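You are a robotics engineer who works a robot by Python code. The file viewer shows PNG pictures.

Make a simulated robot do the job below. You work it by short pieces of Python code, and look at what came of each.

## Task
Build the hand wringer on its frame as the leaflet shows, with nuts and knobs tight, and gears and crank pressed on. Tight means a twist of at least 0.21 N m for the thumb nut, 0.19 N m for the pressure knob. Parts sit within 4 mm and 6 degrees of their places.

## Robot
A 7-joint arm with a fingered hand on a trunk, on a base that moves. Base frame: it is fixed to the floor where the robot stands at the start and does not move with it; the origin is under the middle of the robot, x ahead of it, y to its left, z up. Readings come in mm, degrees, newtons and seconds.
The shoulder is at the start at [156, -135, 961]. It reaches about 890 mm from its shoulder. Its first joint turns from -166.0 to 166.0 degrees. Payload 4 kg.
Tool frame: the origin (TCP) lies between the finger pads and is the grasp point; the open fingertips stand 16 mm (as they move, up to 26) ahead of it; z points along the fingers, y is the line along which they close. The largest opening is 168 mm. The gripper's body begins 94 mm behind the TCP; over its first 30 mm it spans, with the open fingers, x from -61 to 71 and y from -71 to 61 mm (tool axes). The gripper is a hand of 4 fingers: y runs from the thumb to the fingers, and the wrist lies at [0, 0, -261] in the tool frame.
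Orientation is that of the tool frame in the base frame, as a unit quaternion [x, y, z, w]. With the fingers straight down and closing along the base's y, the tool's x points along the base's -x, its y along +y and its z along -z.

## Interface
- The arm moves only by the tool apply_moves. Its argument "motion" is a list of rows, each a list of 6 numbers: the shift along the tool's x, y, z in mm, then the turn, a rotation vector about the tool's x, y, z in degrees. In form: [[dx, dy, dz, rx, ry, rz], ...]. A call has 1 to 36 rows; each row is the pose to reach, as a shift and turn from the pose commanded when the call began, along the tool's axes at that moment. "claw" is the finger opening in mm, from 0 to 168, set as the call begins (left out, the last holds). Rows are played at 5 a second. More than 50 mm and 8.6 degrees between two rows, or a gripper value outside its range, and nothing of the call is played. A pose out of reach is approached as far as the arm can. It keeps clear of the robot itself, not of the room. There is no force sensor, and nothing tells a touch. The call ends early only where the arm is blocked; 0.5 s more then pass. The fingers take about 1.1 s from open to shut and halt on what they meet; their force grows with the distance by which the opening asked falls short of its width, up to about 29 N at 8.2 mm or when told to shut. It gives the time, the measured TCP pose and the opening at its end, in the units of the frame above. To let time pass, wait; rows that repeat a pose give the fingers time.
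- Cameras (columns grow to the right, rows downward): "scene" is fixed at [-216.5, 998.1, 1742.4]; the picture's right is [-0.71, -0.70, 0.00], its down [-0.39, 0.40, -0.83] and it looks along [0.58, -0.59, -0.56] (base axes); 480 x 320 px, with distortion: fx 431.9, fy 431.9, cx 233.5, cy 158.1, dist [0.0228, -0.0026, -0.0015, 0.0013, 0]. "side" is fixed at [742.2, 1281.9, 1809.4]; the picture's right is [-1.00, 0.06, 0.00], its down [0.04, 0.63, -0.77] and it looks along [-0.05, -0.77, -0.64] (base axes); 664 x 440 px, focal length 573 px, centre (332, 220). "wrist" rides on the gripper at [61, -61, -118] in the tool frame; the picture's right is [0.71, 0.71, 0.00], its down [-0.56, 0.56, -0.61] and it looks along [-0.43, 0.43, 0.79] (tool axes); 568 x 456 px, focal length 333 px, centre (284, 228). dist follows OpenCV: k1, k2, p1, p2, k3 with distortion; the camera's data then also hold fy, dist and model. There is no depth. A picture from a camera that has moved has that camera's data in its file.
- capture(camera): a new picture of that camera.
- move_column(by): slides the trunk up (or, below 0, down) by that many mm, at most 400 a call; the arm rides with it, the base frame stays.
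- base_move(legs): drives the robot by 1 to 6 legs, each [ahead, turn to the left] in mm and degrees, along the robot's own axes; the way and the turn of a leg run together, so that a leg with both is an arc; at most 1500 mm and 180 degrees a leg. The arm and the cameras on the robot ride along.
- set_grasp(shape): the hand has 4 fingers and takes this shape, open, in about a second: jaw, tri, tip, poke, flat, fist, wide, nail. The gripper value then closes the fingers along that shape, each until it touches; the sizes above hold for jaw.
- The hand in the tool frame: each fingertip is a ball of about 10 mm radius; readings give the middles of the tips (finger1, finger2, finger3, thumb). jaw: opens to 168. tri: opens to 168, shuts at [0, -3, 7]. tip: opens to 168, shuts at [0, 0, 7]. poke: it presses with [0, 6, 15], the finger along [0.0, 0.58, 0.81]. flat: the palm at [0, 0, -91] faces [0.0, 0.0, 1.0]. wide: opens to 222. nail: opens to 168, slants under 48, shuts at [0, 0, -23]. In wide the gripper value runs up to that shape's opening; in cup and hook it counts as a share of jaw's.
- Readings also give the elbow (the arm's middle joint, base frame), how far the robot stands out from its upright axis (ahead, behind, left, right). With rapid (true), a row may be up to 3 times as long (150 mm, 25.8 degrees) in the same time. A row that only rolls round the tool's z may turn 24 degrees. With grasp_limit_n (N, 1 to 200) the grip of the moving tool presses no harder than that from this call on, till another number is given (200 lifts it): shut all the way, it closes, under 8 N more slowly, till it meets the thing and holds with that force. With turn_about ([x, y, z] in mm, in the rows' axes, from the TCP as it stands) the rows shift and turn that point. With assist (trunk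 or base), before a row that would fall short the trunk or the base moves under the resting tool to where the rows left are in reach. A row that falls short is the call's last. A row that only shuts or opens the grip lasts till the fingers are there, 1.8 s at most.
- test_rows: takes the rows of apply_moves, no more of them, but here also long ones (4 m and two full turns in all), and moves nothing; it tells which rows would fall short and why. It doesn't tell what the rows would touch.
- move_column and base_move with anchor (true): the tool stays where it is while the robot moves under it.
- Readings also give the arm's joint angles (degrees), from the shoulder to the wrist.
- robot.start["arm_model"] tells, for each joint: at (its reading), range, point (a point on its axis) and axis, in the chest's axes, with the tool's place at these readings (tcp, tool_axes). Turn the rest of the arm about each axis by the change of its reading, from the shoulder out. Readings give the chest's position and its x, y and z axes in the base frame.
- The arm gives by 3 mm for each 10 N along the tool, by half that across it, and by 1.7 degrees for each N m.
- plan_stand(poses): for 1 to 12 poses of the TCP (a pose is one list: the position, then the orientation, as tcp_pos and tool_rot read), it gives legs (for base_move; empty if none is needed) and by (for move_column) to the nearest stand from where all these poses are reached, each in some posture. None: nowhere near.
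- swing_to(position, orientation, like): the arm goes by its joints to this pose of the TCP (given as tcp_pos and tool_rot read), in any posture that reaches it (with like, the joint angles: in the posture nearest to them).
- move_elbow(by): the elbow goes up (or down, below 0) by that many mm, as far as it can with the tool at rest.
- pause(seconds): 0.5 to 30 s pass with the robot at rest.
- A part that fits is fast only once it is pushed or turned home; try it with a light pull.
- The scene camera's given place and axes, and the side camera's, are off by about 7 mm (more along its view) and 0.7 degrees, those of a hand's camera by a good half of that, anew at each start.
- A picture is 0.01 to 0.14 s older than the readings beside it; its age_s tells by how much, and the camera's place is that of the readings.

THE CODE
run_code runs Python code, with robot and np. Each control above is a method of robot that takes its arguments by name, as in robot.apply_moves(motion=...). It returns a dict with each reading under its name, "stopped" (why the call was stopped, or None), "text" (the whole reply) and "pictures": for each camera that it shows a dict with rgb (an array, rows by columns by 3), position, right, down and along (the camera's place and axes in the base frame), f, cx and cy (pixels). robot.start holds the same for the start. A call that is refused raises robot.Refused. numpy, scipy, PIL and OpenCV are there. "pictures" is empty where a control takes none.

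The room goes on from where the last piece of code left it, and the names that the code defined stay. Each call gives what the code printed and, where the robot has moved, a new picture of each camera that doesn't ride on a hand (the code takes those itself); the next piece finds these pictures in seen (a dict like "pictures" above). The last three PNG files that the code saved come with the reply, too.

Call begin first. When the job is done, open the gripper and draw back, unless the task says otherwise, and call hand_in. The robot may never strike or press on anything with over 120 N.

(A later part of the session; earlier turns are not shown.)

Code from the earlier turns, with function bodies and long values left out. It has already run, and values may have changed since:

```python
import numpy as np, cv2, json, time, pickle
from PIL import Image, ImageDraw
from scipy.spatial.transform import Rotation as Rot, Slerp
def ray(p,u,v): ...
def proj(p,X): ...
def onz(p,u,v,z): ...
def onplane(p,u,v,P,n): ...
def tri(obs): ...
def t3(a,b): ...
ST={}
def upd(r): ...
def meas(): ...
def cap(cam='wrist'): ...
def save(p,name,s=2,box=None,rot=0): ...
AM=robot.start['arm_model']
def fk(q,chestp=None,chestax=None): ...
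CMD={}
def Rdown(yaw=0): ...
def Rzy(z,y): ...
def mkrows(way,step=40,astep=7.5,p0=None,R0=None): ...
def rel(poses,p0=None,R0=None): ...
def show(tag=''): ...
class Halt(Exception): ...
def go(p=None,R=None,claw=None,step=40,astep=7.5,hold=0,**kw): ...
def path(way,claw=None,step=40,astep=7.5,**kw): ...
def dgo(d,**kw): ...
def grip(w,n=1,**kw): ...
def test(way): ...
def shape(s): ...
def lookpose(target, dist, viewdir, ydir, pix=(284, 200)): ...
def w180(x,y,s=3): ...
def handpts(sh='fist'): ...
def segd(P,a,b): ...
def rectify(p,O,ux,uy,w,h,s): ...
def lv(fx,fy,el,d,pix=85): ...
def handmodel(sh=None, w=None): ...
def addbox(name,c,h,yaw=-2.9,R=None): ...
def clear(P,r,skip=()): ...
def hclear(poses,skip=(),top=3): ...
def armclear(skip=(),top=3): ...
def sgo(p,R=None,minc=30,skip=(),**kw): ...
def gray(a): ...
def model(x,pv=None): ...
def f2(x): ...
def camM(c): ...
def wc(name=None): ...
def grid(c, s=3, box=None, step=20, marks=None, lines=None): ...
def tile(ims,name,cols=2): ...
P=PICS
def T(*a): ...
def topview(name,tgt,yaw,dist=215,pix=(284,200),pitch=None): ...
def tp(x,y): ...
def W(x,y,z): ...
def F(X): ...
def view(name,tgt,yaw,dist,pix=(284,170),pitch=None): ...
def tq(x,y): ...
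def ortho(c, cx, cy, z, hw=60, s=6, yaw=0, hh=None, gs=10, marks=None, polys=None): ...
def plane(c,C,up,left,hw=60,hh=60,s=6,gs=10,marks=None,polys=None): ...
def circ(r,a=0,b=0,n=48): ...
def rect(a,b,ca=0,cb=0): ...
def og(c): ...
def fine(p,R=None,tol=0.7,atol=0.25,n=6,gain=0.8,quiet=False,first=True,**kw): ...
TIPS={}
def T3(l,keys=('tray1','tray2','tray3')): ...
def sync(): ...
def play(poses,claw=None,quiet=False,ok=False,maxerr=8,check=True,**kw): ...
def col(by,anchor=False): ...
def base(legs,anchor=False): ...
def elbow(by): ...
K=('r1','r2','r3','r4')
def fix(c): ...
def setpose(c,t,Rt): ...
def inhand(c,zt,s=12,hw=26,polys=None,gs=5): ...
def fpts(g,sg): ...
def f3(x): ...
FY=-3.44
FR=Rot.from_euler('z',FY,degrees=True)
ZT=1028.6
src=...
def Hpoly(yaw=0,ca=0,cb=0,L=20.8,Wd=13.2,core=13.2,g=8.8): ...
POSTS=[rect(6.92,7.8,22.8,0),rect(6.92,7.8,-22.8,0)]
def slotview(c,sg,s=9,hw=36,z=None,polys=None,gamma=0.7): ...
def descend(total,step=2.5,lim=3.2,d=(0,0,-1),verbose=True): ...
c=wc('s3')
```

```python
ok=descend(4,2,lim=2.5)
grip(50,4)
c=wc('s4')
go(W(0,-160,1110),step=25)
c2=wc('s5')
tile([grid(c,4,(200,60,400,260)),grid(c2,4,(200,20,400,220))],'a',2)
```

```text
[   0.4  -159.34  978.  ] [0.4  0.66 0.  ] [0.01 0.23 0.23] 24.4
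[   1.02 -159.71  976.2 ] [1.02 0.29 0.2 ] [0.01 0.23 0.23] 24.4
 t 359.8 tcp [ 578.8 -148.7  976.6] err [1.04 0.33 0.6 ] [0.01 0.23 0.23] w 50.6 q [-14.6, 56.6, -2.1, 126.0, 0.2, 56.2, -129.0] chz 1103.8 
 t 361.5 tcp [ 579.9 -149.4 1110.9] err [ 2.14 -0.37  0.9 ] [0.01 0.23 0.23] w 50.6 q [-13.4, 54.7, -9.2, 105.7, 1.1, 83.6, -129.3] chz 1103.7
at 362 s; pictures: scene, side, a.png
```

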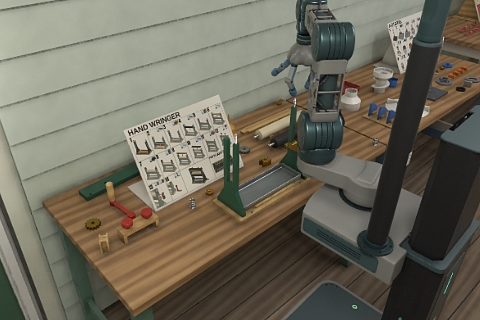

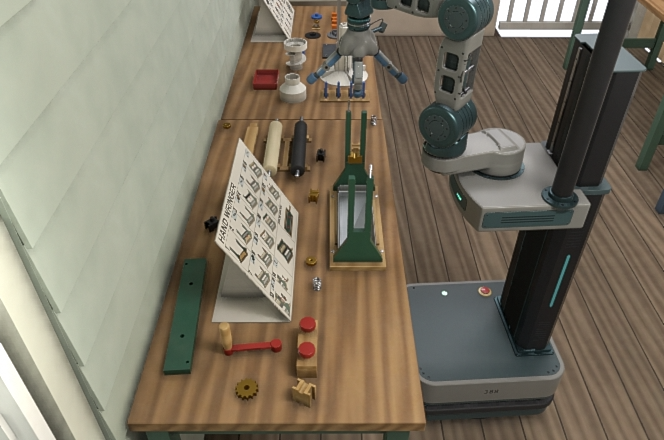

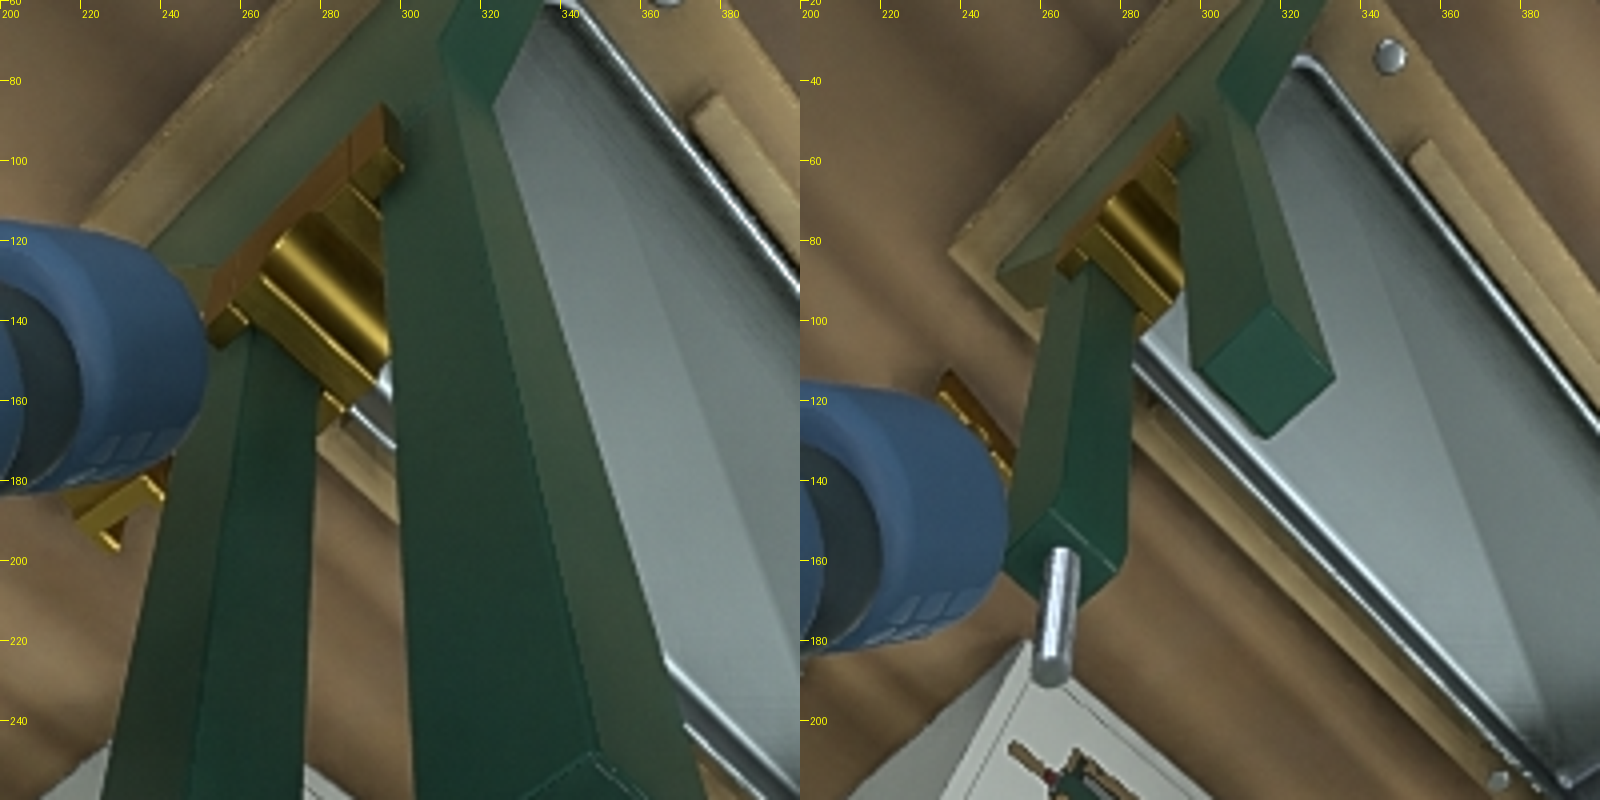

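```python
src=r'''
from scipy.optimize import least_squares
QR=np.array(AM['range'],float)
def fkfull(q,chestp=None,chestax=None):
    chestp=np.array(ST['chest position'] if chestp is None else chestp,float); C=np.array(ST['chest axes'] if chestax is None else chestax,float).T
    R=np.eye(3);t=np.zeros(3);pts=[];ax=[]
    for i in range(7):
        p=np.array(AM['point'][i]);a=np.array(AM['axis'][i]);a=a/np.linalg.norm(a)
        pts.append(C@(R@p+t)+chestp);ax.append(C@R@a)
        Ri=Rot.from_rotvec(a*np.radians(q[i]-AM['at'][i])).as_matrix()
        t=R@(p-Ri@p)+t; R=R@Ri
    return np.array(pts),np.array(ax),C@(R@np.array(AM['tcp'])+t)+chestp,C@R@np.array(AM['tool_axes']).T
def armspheres(q,**k):
    J,A,t,R=fkfull(q,**k);S=[]
    for s in np.linspace(0,1,4): S.append((J[0]+(J[1]-J[0]+[0,0,-80])*s,68))
    S+=[(J[1],66),(J[2]+A[2]*30,72),(J[2]-A[2]*30,72),(J[3]+A[3]*25,62),(J[3]-A[3]*25,62)]
    for s in np.linspace(0.2,.8,5): S+= [(J[2]+(J[3]-J[2])*s,54),(J[3]+(J[4]-J[3])*s,48)]
    S+=[(J[4]+A[4]*20,50),(J[4]-A[4]*20,50),(J[5]+A[5]*15,46),(J[5]-A[5]*15,46),(J[6],42)]
    return np.array([s[0] for s in S]),np.array([s[1] for s in S],float)
def armclear(skip=(),top=3,q=None,**k):
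    C,r=armspheres(ST['joint angles'] if q is None else q,**k)
    return [(n,round(d)) for n,d in sorted(clear(C,r,skip).items(),key=lambda x:x[1])[:top]]
def ik(p,R,q0=None,j1=None,**k):
    q0=np.array(ST['joint angles'] if q0 is None else q0,float);Rm=R.as_matrix()
    def f(q):
        J,A,t,TR=fkfull(q,**k)
        return np.r_[t-p,5*Rot.from_matrix(TR@Rm.T).as_rotvec(degrees=True),0.002*(q-q0),0 if j1 is None else 0.3*(q[0]-j1)]
    s=least_squares(f,np.clip(q0,QR[:,0]+1.1,QR[:,1]-1.1),bounds=(QR[:,0]+1,QR[:,1]-1),max_nfev=80)
    return s.x,float(np.linalg.norm(s.fun[:6]))
def swing(p,R,like=None):
    a={} if like is None else {'like':[float(x) for x in like]}
    r=upd(robot.swing_to(position=[float(x) for x in p],orientation=[float(x) for x in R.as_quat()],**a));sync();show('swing');return r
def drawarm(cam,s=3,box=None):
    im=grid(cam,s,box,step=0);d=ImageDraw.Draw(im);box=box or (0,0)
    C,r=armspheres(ST['joint angles']);H,hr=handmodel();m,R=meas()
    for c,rr in zip(np.r_[C,R.apply(H)+m],np.r_[r,hr]):
        u,v=(proj(cam,c)-box[:2])*s;k=rr*cam['f']/((c-cam['position'])@cam['along'])*s;d.ellipse([u-k,v-k,u+k,v+k],outline='red')
    return im
'''
open('h11.py','w').write(src); exec(src)
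addbox('table',[790,0,716],[310,630,22])
for s,sg in (('L',1),('R',-1)):
    addbox('post'+s,W(0,160*sg,890),[30,8,139],FY);addbox('foot'+s,W(0,160*sg,780),[62,8,55],FY);addbox('stud'+s,W(-21.5*sg,160*sg,1046),[4,4,18],FY)
shape('wide')
view('b1',[712,-130,760],-80,420,pix=(284,150))
sdp=cap('side');scp=cap('scene')
tile([drawarm(sdp,3.2,(270,0,560,230)),drawarm(scp,4,(200,0,430,190))],'a',2)
tile([grid(P['b1'],2,step=50)],'b',1)
```

```text
b1 420 [ 636.3   -79.94 1024.23] [('studR', 126), ('studL', 145)] [-28.8, 57.9, 2.6, 110.6, 0.3, 66.8, -39.6]
at 366 s; pictures: scene, side, a.png, b.png
```

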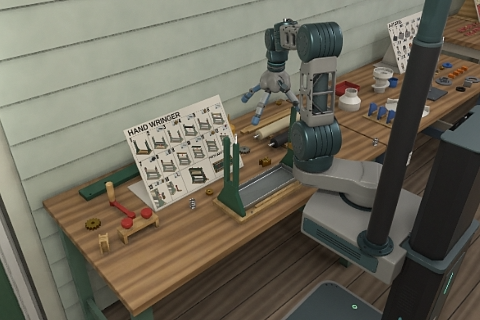

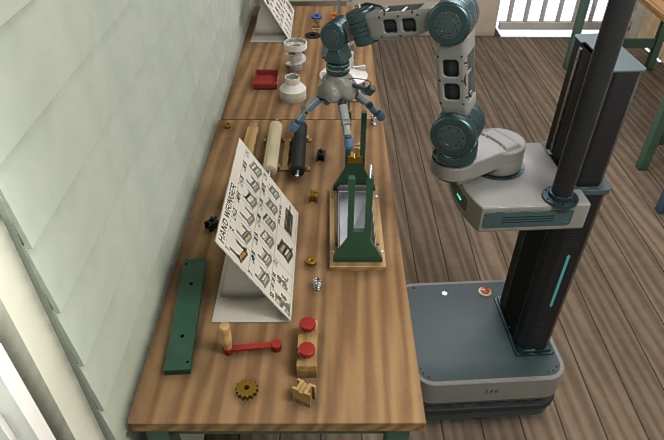

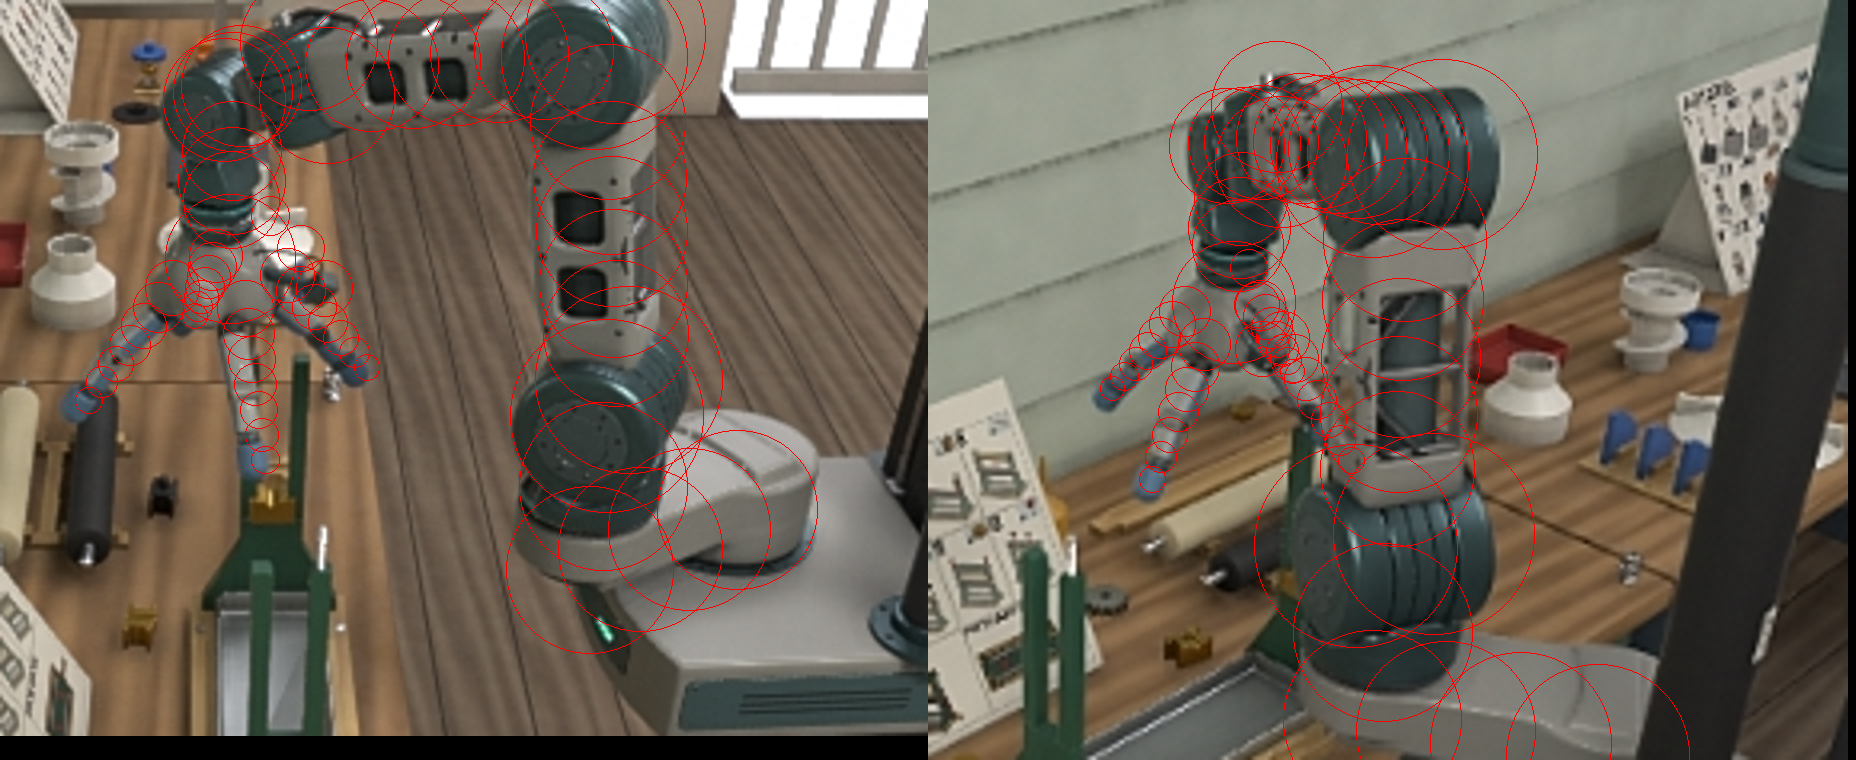

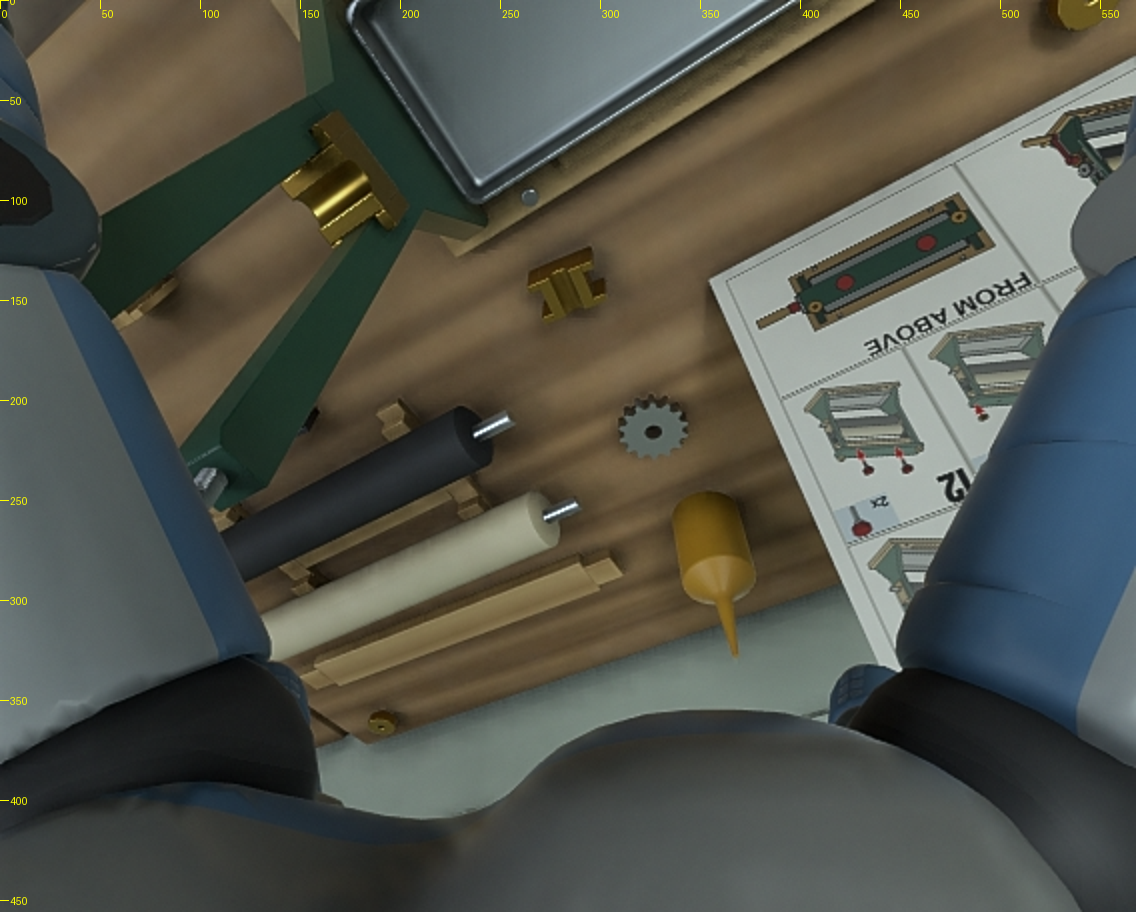

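```python
src=r'''
def handmodel(tips=None):
    S=[([0,0,-130],45),([0,0,-175],36),([0,0,-215],38),([0,0,-261],45),([63,-63,-125],18),([48,-48,-145],16),([28,-28,-165],14)]
    tips=np.array(ST['fingertips'] if tips is None else tips,float)
    for u,t in zip([(1,0),(0,1),(-1,0),(0,-1)],tips):
        u=np.array([*u,0.]);S.append((u*42+[0,0,-122],28))
        b=u*45+[0,0,-105];L=np.linalg.norm(t-b);m=(b+t)/2
        n=np.cross(np.cross(t-b,u),t-b);n/=np.linalg.norm(n)+1e-9
        m=m+n*np.sqrt(max(0,62.5**2-(L/2)**2))
        for s in np.linspace(0.2,1,4): S.append((b+(m-b)*s,15))
        for s in np.linspace(0.25,1,4): S.append((m+(t-m)*s,13-2*s))
    return np.array([s[0] for s in S],float),np.array([s[1] for s in S],float)
def hclear(poses,skip=(),top=3,tips=None):
    C,r=handmodel(tips);best={}
    for p,R in poses:
        for n,d in clear(R.apply(C)+p,r,skip).items(): best[n]=min(best.get(n,1e9),d)
    return [(n,round(d)) for n,d in sorted(best.items(),key=lambda x:x[1])[:top]]
'''
open('h12.py','w').write(src); exec(src)
B=onz(P['b1'],284,147,763.7);print(B)
tile([ortho(P[k],B[0],B[1],763.7,30,10,-93,30,gs=5,polys=[Hpoly(0)]) for k in('b1','fr3','r4')],'a',3)
k=1/2
print('blk roller near end',tri([(P['b1'],513*k,418*k),(P['r4'],*tq(1712,996))]),'far',T3([(339,501),(1660,452),(124,1087),(1153,1095)],K))
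print('cream near end',tri([(P['b1'],578*k,506*k),(P['r4'],*tq(1700,1116))]),'far',T3([(376,576),None,None,(1230,1186)],K))
print('oil tip',onz(P['b1'],735*k,655*k,880),'base',onz(P['b1'],708*k,497*k,738),'gear',tri([(P['b1'],653*k,432*k),(P['r4'],*tq(1796,1066))]))
addbox('rollers',[785,-395,765],[70,175,32])
for j1 in (-20,-35,-50,-65):
    for yaw in (-93,87):
        q,e=ik([B[0],B[1],759],Rdown(yaw),j1=j1);print(j1,yaw,q,round(e,1),armclear(q=q),hclear([([B[0],B[1],759],Rdown(yaw))],skip=('table',),tips=TIPS['tip',45]))
```

```text
[ 704.53 -131.89  763.7 ]
blk roller near end (array([ 753.34, -211.18,  770.58]), [1.18, 1.18]) far (array([ 726.3 , -588.89,  773.61]), [0.22, 0.77, 0.38, 0.96])
cream near end (array([ 842.34, -218.25,  772.71]), [1.26, 1.26]) far (array([ 815.55, -576.22,  775.56]), [0.08, 0.08])
oil tip [ 926.96 -152.71  880.  ] base [ 920.2  -144.18  738.  ] gear (array([ 831.42, -144.98,  749.73]), [0.31, 0.31])
-20 -93 [-20.    48.77  48.09 102.77   0.    29.15 -25.87] 0.0 [('studR', 18), ('postR', 27), ('footR', 90)] [('footR', 1), ('fbase', 4), ('tray', 10)]
-20 87 [  65.62  -69.56   53.62   90.47    0.28   35.9  -171.  ] 14.0 [('studR', -5), ('postR', 6), ('footR', 91)] [('footR', 1), ('fbase', 3), ('tray', 10)]
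-35 -93 [-35.    67.    53.19  91.4    0.    35.42 -29.1 ] 0.0 [('studR', 19), ('postR', 24), ('footR', 90)] [('footR', 1), ('fbase', 4), ('tray', 10)]
-35 87 [  63.96  -67.81   52.94   91.96    0.38   35.08 -171.  ] 15.0 [('studR', -4), ('postR', 7), ('footR', 91)] [('footR', 1), ('fbase', 3), ('tray', 10)]
-50 -93 [-50.    83.41  60.26  76.27   0.    43.48 -30.52] 0.0 [('studR', 19), ('postR', 20), ('footR', 90)] [('footR', 1), ('fbase', 4), ('tray', 10)]
-50 87 [  62.45  -66.21   52.34   93.28    0.48   34.35 -171.  ] 15.9 [('studR', -3), ('postR', 8), ('footR', 91)] [('footR', 1), ('fbase', 3), ('tray', 10)]
-65 -93 [-64.99  98.33  70.27  55.66   0.    54.08 -30.44] 0.0 [('postR', 15), ('studR', 18), ('footR', 90)] [('footR', 1), ('fbase', 4), ('tray', 10)]
-65 87 [  61.04  -64.71   51.8    94.48    0.57   33.68 -171.  ] 16.8 [('studR', -2), ('postR', 9), ('footR', 91)] [('footR', 1), ('fbase', 3), ('tray', 10)]
at 366 s; pictures: a.png
```

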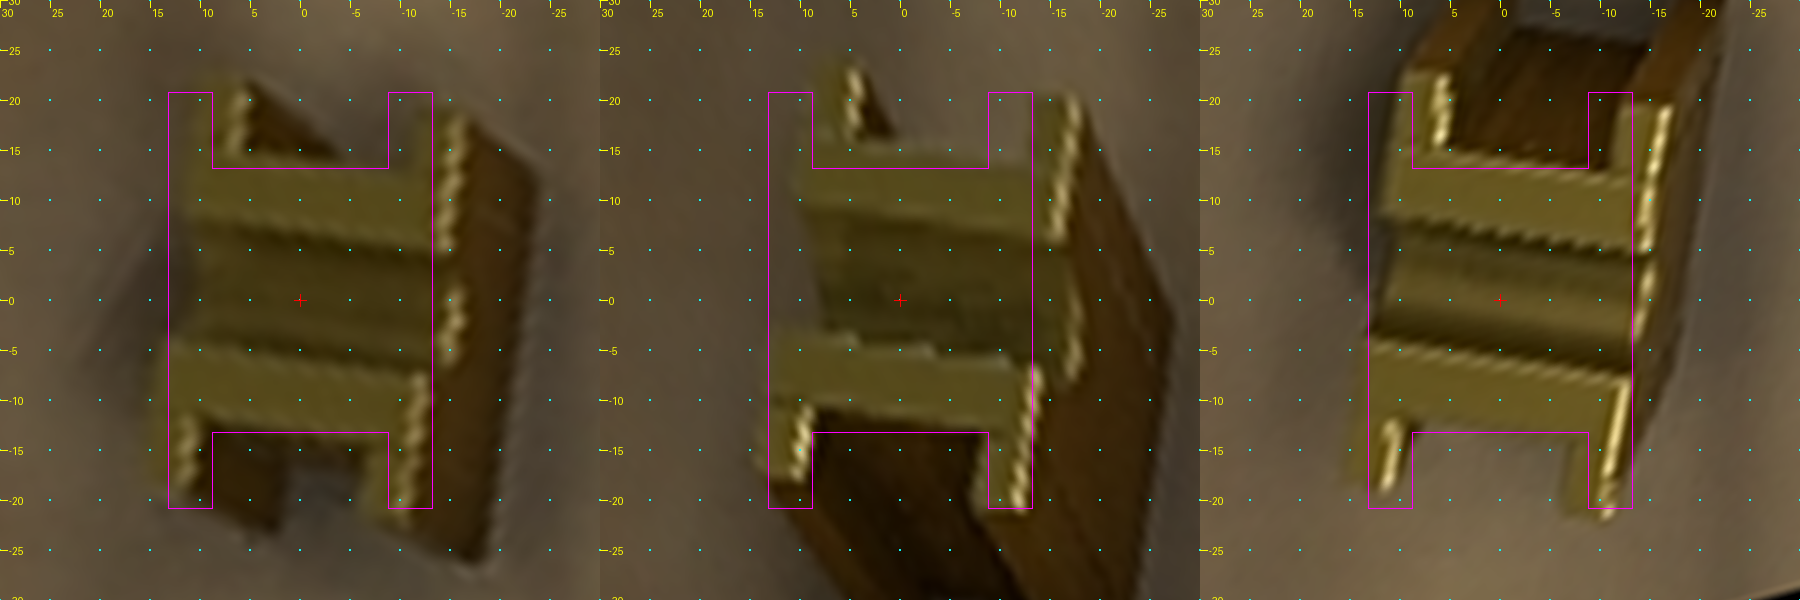

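```python
B=np.array([704.,-132.3]);yb=-100.5
sgo([B[0],B[1],1130],Rdown(yb),quiet=True)
shape('tip');grip(42,3,quiet=True)
def stagedown(zs,lim=10,skip=()):
    for z in zs:
        p=np.array([*CMD['p'][:2],z]);q,e=ik(p,CMD['R']);a=armclear(q=q,skip=skip)
        if a[0][1]<lim: raise Halt(str(a))
        go(p,step=25,quiet=True);print(z,armclear(skip=skip),ST['joint angles'])
print(hclear(mkrows([([B[0],B[1],790],Rdown(yb))],10)))
stagedown([950,860,820,790])
c=wc('h1')
tile([ortho(c,*B,763.7,30,10,yb,30,gs=5,polys=[Hpoly(0)]),grid(c,1.3,step=50)],'a',2)
```

```text
[('footR', 9), ('fbase', 23), ('postR', 24)]
950 [('studR', 85), ('postR', 106), ('studL', 142)] [-25.2, 55.8, 23.7, 97.6, 0.0, 58.6, -20.3]
860 [('postR', 56), ('studR', 59), ('studL', 143)] [-27.8, 58.8, 34.9, 100.4, 0.0, 44.6, -20.7]
820 [('studR', 40), ('postR', 55), ('studL', 142)] [-27.3, 58.1, 40.4, 100.5, 0.0, 39.0, -20.5]
790 [('studR', 25), ('postR', 43), ('footR', 117)] [-26.7, 57.4, 44.9, 99.9, 0.0, 35.0, -20.4]
at 376 s; pictures: scene, side, a.png
```

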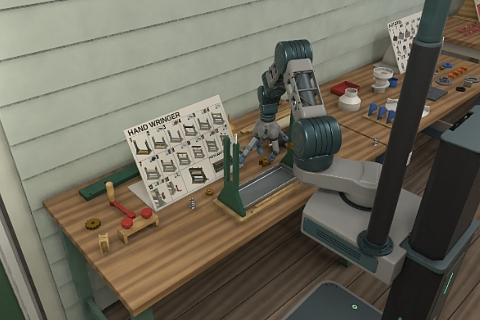

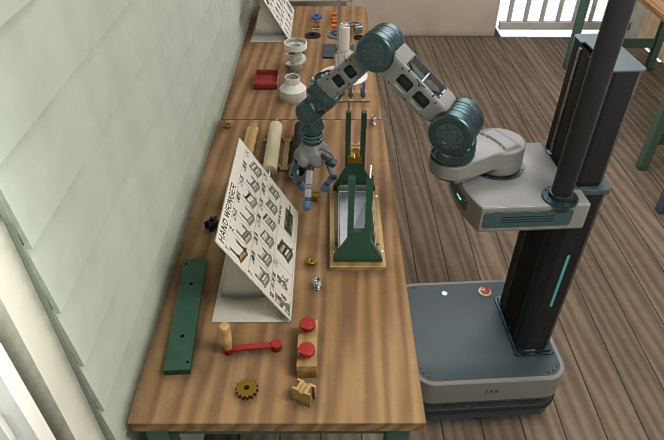

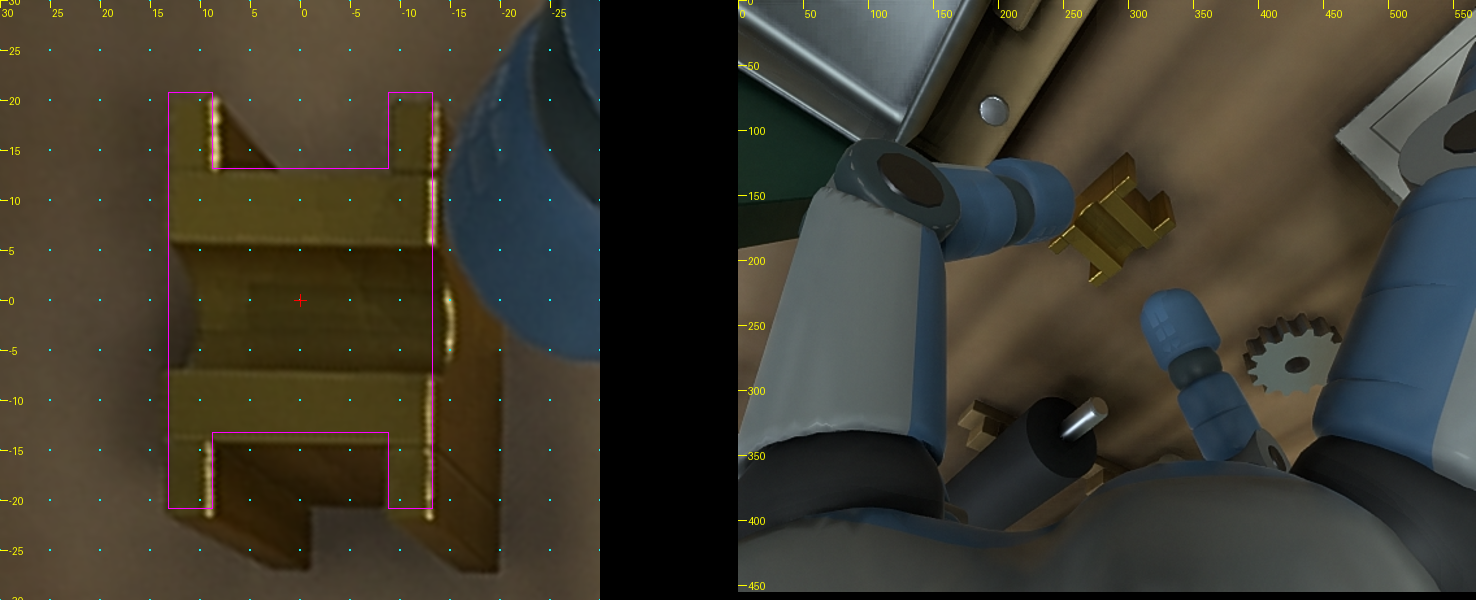

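```python
B=B+Rot.from_euler('z',yb,degrees=True).apply([-0.5,0,0])[:2];yb-=0.7
go([B[0],B[1],758],Rdown(yb),step=8,hold=1);print(armclear())
grip(0,3,grasp_limit_n=18);print(ST['fingertips'])
c1=wc('h3');zt=c1['tcp'][2]-763.7;print(zt)
dgo([0,0,30],step=8,quiet=True)
stagedown([860,950,1110])
path([(W(0,160,1110),Rdown(FY))])
go(W(0,160,1075),step=15);go(W(0,160,ZT+zt+26+5),step=8,hold=1)
c=wc('s1');print(F(c['tcp']),armclear())
def look3(c,sg,zt,h,name='a'):
    tile([inhand(dict(c,gamma=.7),zt,9,36,[Hpoly()]),inhand(dict(c,gamma=.7),zt+h,9,36,[Hpoly()]),slotview(c,sg)],name,3)
look3(c,1,zt,26)
```

```text
t 377.7 tcp [ 704.4 -131.8  758.8] err [0.31 0.01 0.8 ] [ 0.    0.   -0.16] w 41.9 q [-26.2, 56.6, 49.9, 99.0, 0.0, 31.1, -19.1] chz 1102.6 
[('studR', 18), ('postR', 25), ('footR', 88)]
 t 379.9 tcp [ 704.9 -131.4  758.6] err [0.81 0.41 0.6 ] [-0.02 -0.16 -0.16] w 24.0 q [-26.2, 56.5, 49.9, 99.0, 0.0, 31.0, -19.0] chz 1102.6 
[[104.9, 0.3, 1.6], [0.2, 19.8, 6.4], [-102.1, -0.2, 2.5], [-0.7, -18.6, 4.2]]
-5.657233972662652
860 [('postR', 57), ('studR', 59), ('studL', 143)] [-27.9, 58.8, 34.8, 100.2, 0.0, 44.9, -19.6]
950 [('studR', 86), ('postR', 107), ('studL', 142)] [-26.3, 56.9, 23.6, 97.4, 0.0, 58.8, -19.4]
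1110 [('studL', 143), ('postL', 147), ('footL', 163)] [-19.3, 47.8, 13.8, 78.6, 0.3, 87.5, -17.5]
 t 389.0 tcp [ 597.1  171.  1109.7] err [ 0.14  0.61 -0.3 ] [-0.11  0.23 -0.11] w 23.9 q [-47.8, 37.8, -9.1, 105.6, -0.2, 83.7, -76.4] chz 1103.1 
 t 390.0 tcp [ 597.3  171.9 1074.5] err [ 0.34  1.51 -0.5 ] [-0.11  0.23 -0.11] w 23.9 q [-48.1, 38.2, -8.3, 112.0, -0.1, 76.6, -76.5] chz 1103.1 
 t 391.1 tcp [ 596.   170.8 1053.9] err [-0.96  0.41 -0.04] [-0.11  0.23 -0.11] w 23.9 q [-48.2, 38.4, -7.9, 115.7, -0.1, 72.5, -76.7] chz 1103.1 
[  -0.46  160.42 1053.7 ] [('studL', 139), ('postL', 173), ('footL', 177)]
at 391 s; pictures: scene, side, a.png
```

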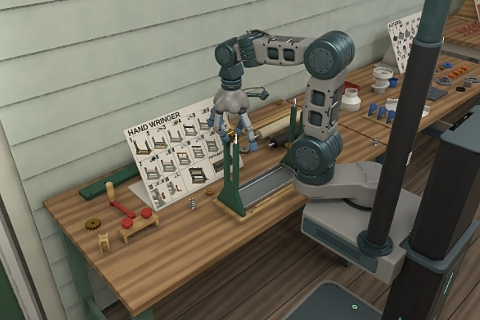

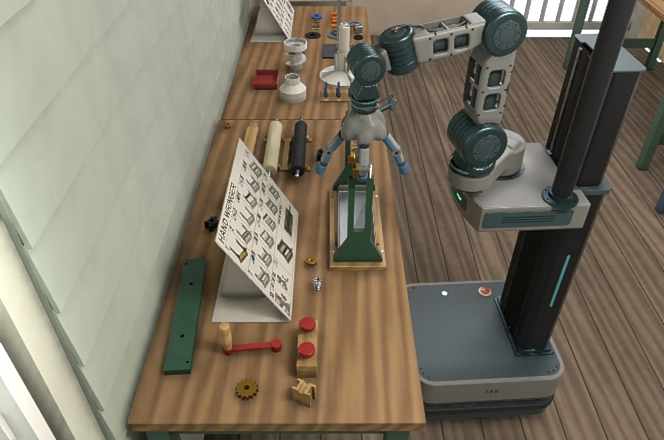

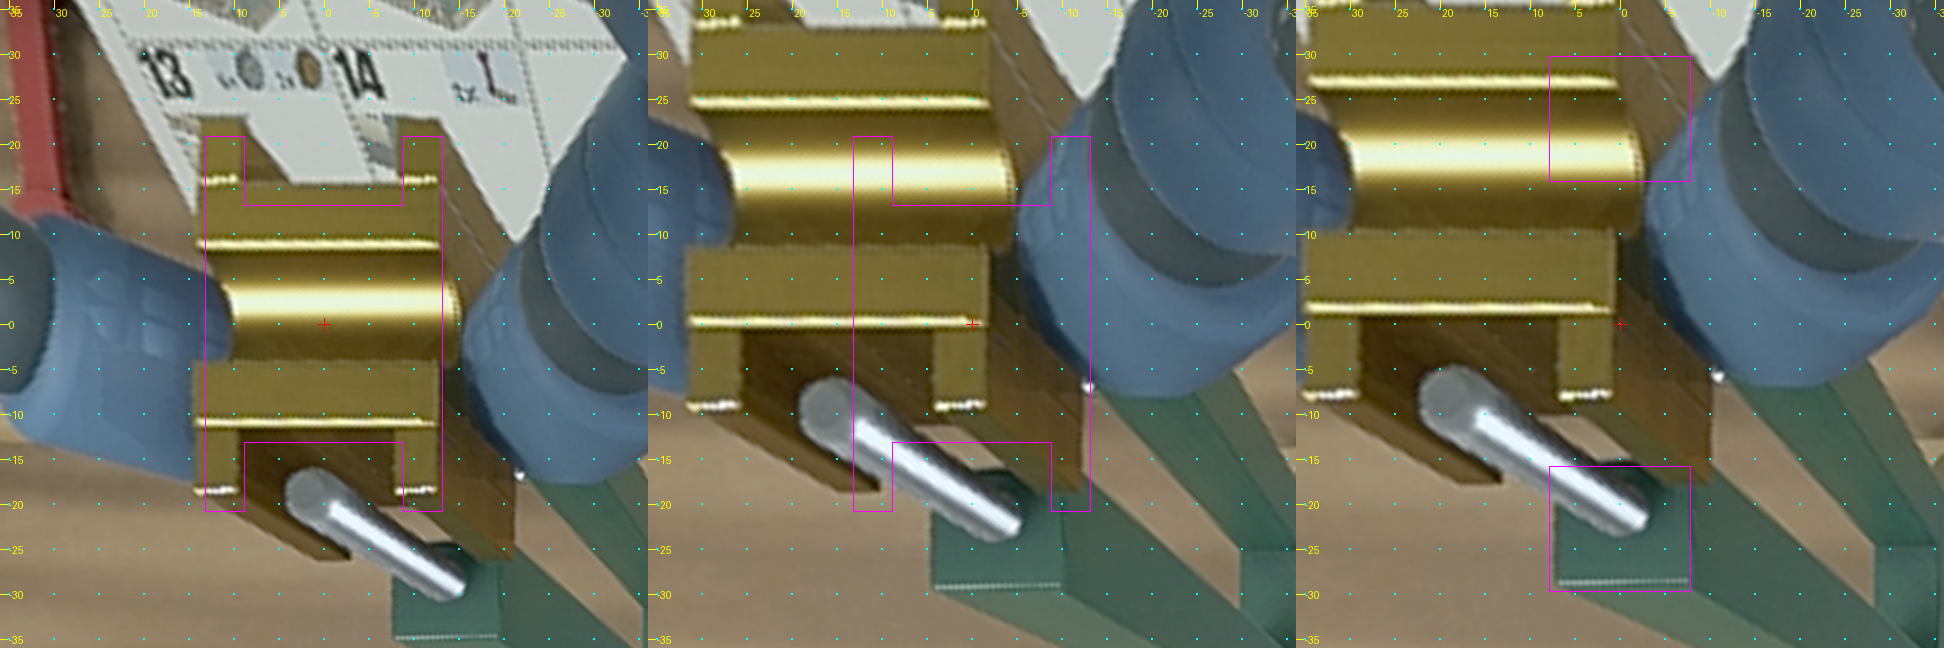

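```python
dgo(FR.apply([-0.9,-1.6,0]),quiet=True)
ok=descend(15)
c=wc('s2');look3(c,1,zt,26)
```

```text
[  -2.31  159.17 1052.2 ] [-1.41  0.77  0.76] [ 0.01  0.23 -0.11] 23.9
[  -0.06  158.3  1048.2 ] [ 0.84 -0.1  -0.74] [-0.11  0.23 -0.11] 23.9
[  -0.85  158.15 1046.6 ] [ 0.05 -0.25  0.16] [ 0.    0.11 -0.11] 23.9
[  -1.29  158.73 1045.  ] [-0.39  0.33  1.06] [ 0.    0.11 -0.11] 24.0
[  -1.99  158.79 1041.8 ] [-1.09  0.39  0.36] [ 0.01  0.23 -0.11] 24.0
[  -1.72  159.3  1039.4 ] [-0.82  0.9   0.46] [ 0.01  0.23 -0.11] 24.0
at 395 s; pictures: scene, side, a.png
```

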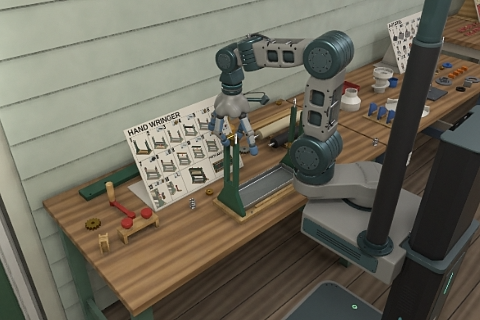

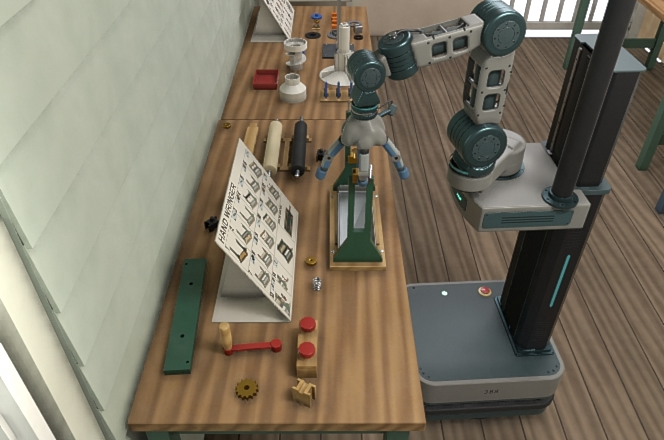

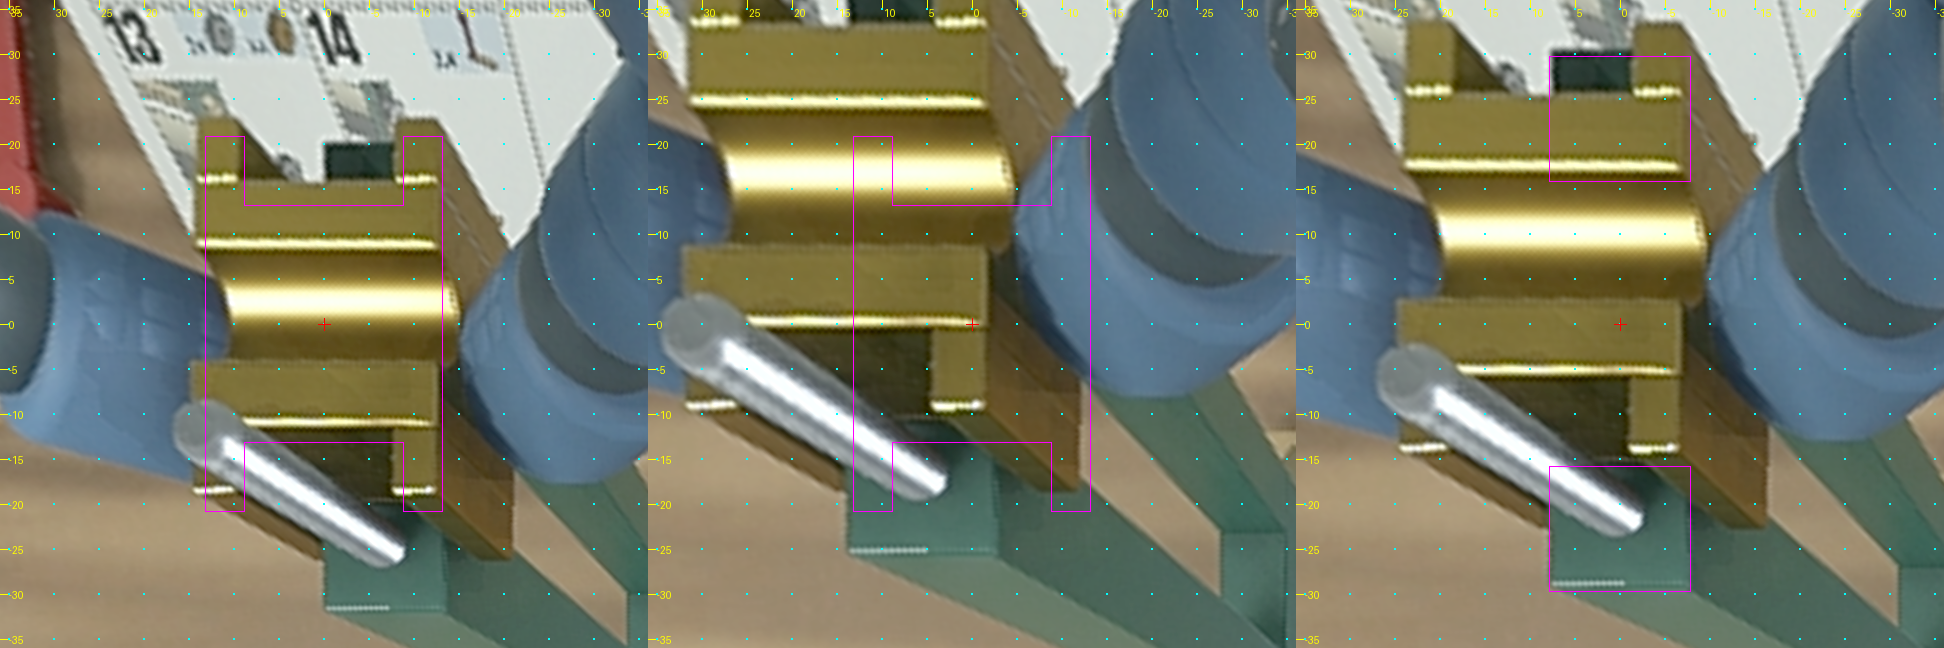

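```python
def finish_block(sg,zend=977):
    d=CMD['p'][2]-zend
    n=int((d-12)//8);ok=descend(n*8,8,verbose=False) and descend(d-n*8,(d-n*8)/4,verbose=True)
    if not ok: raise Halt('resistance')
    grip(48,4);c=wc('s4')
    go(W(0,160*sg,1115),step=25,quiet=True)
    return c
c=finish_block(1)
shape('wide')
view('o1',[745,-390,775],-50,330,pix=(284,150))
view('o2',[745,-400,775],-138,400,pix=(284,150))
tile([grid(c,4,(200,60,400,260))],'a',1)
tile([grid(P[k],1.7,step=50) for k in('o1','o2')],'b')
```

```text
[ -1.09 158.84 987.1 ] [-0.19  0.44 -0.36] [0.01 0.23 0.  ] 23.5
[ -2.17 158.38 983.  ] [-1.27 -0.02 -0.97] [0.   0.11 0.  ] 23.5
[ -0.76 159.96 981.5 ] [0.14 1.56 1.01] [0.   0.11 0.  ] 23.5
[  0.39 159.23 977.2 ] [1.29 0.83 0.2 ] [0.   0.11 0.12] 23.5
 t 402.8 tcp [596.  168.  977.6] err [ 0.03 -0.85  0.6 ] [0.   0.11 0.  ] w 49.0 q [-47.7, 38.4, -2.8, 126.7, -0.1, 56.2, -77.2] chz 1103.1 
o1 330 [ 696.03 -384.6   958.96] [('postR', 142), ('footR', 144)] [8.7, 39.2, 41.6, 66.6, -0.1, 71.8, -88.1]
o2 400 [ 746.87 -320.79 1019.77] [('postR', 147), ('studR', 148)] [0.4, 39.3, 42.3, 53.5, 3.1, 84.1, 5.2]
at 413 s; pictures: scene, side, a.png, b.png
```

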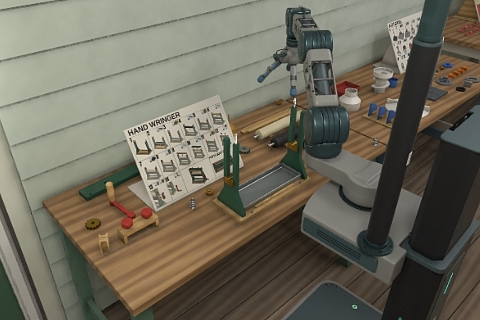

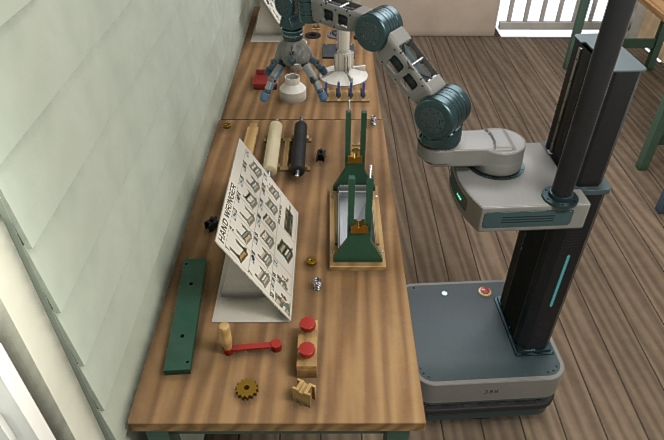

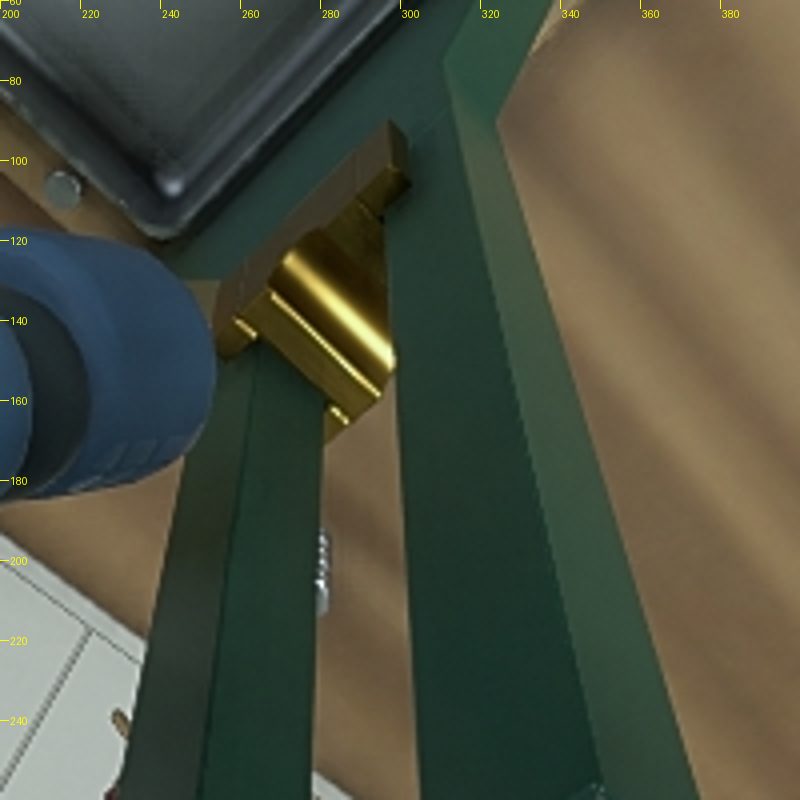

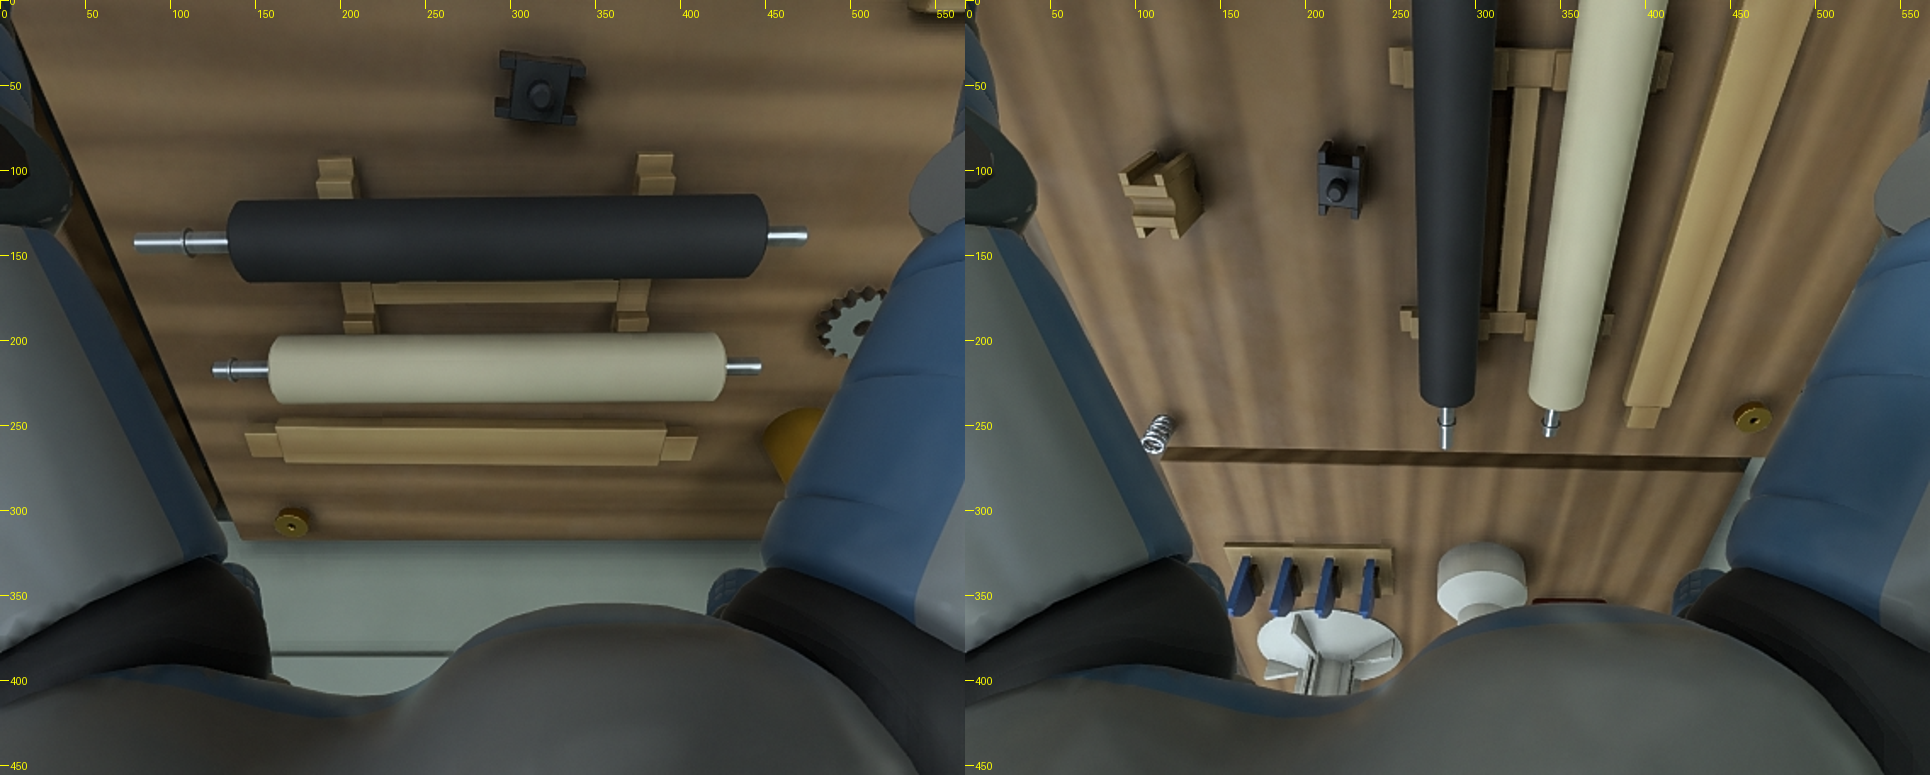

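```python
K=('r1','r2','r3','r4','o1','o2')
bf=T3([(339,501),(1660,452),(124,1087),(1153,1095),(134,242),(1445,447)],K);print(bf)
bn=tri([(P['b1'],513/2,418/2),(P['r4'],*tq(1712,996)),(P['o1'],*tq(806,235.5))]);print(bn)
cf=T3([(376,576),None,None,(1230,1186),(213,370),(1550,435)],K);print(cf)
cn=tri([(P['b1'],578/2,506/2),(P['r4'],*tq(1700,1116)),(P['o1'],*tq(761,366))]);print(cn)
d=bn[0]-bf[0];ry=np.degrees(np.arctan2(-d[0],d[1]));print(ry,np.linalg.norm(d))
zr=774
m=(bn[0]+bf[0])/2+d/np.linalg.norm(d)*13
tile([ortho(P[k],m[0]+60,m[1]-4.3,zr,215,4.4,ry,125,gs=10) for k in('o1',)],'a',1);print(m)
tile([ortho(P[k],*(m+d/np.linalg.norm(d)*yy)[:2],zr,45,10,ry,28,gs=5) for k,yy in(('o1',-160),('o1',160),('r1',-160),('r4',160))],'b',2)
```

```text
(array([ 727.08, -589.1 ,  772.93]), [0.29, 1.12, 0.65, 0.88, 1.18, 0.78])
(array([ 753.05, -210.94,  771.32]), [1.11, 1.34, 0.43])
(array([ 818.85, -577.59,  772.9 ]), [0.57, 1.5, 0.55, 0.72])
(array([ 841.3 , -217.79,  773.94]), [1.37, 1.44, 0.76])
-3.928637721923875 379.04707415665257
[ 740.96 -387.05  772.07]
at 413 s; pictures: a.png, b.png
```

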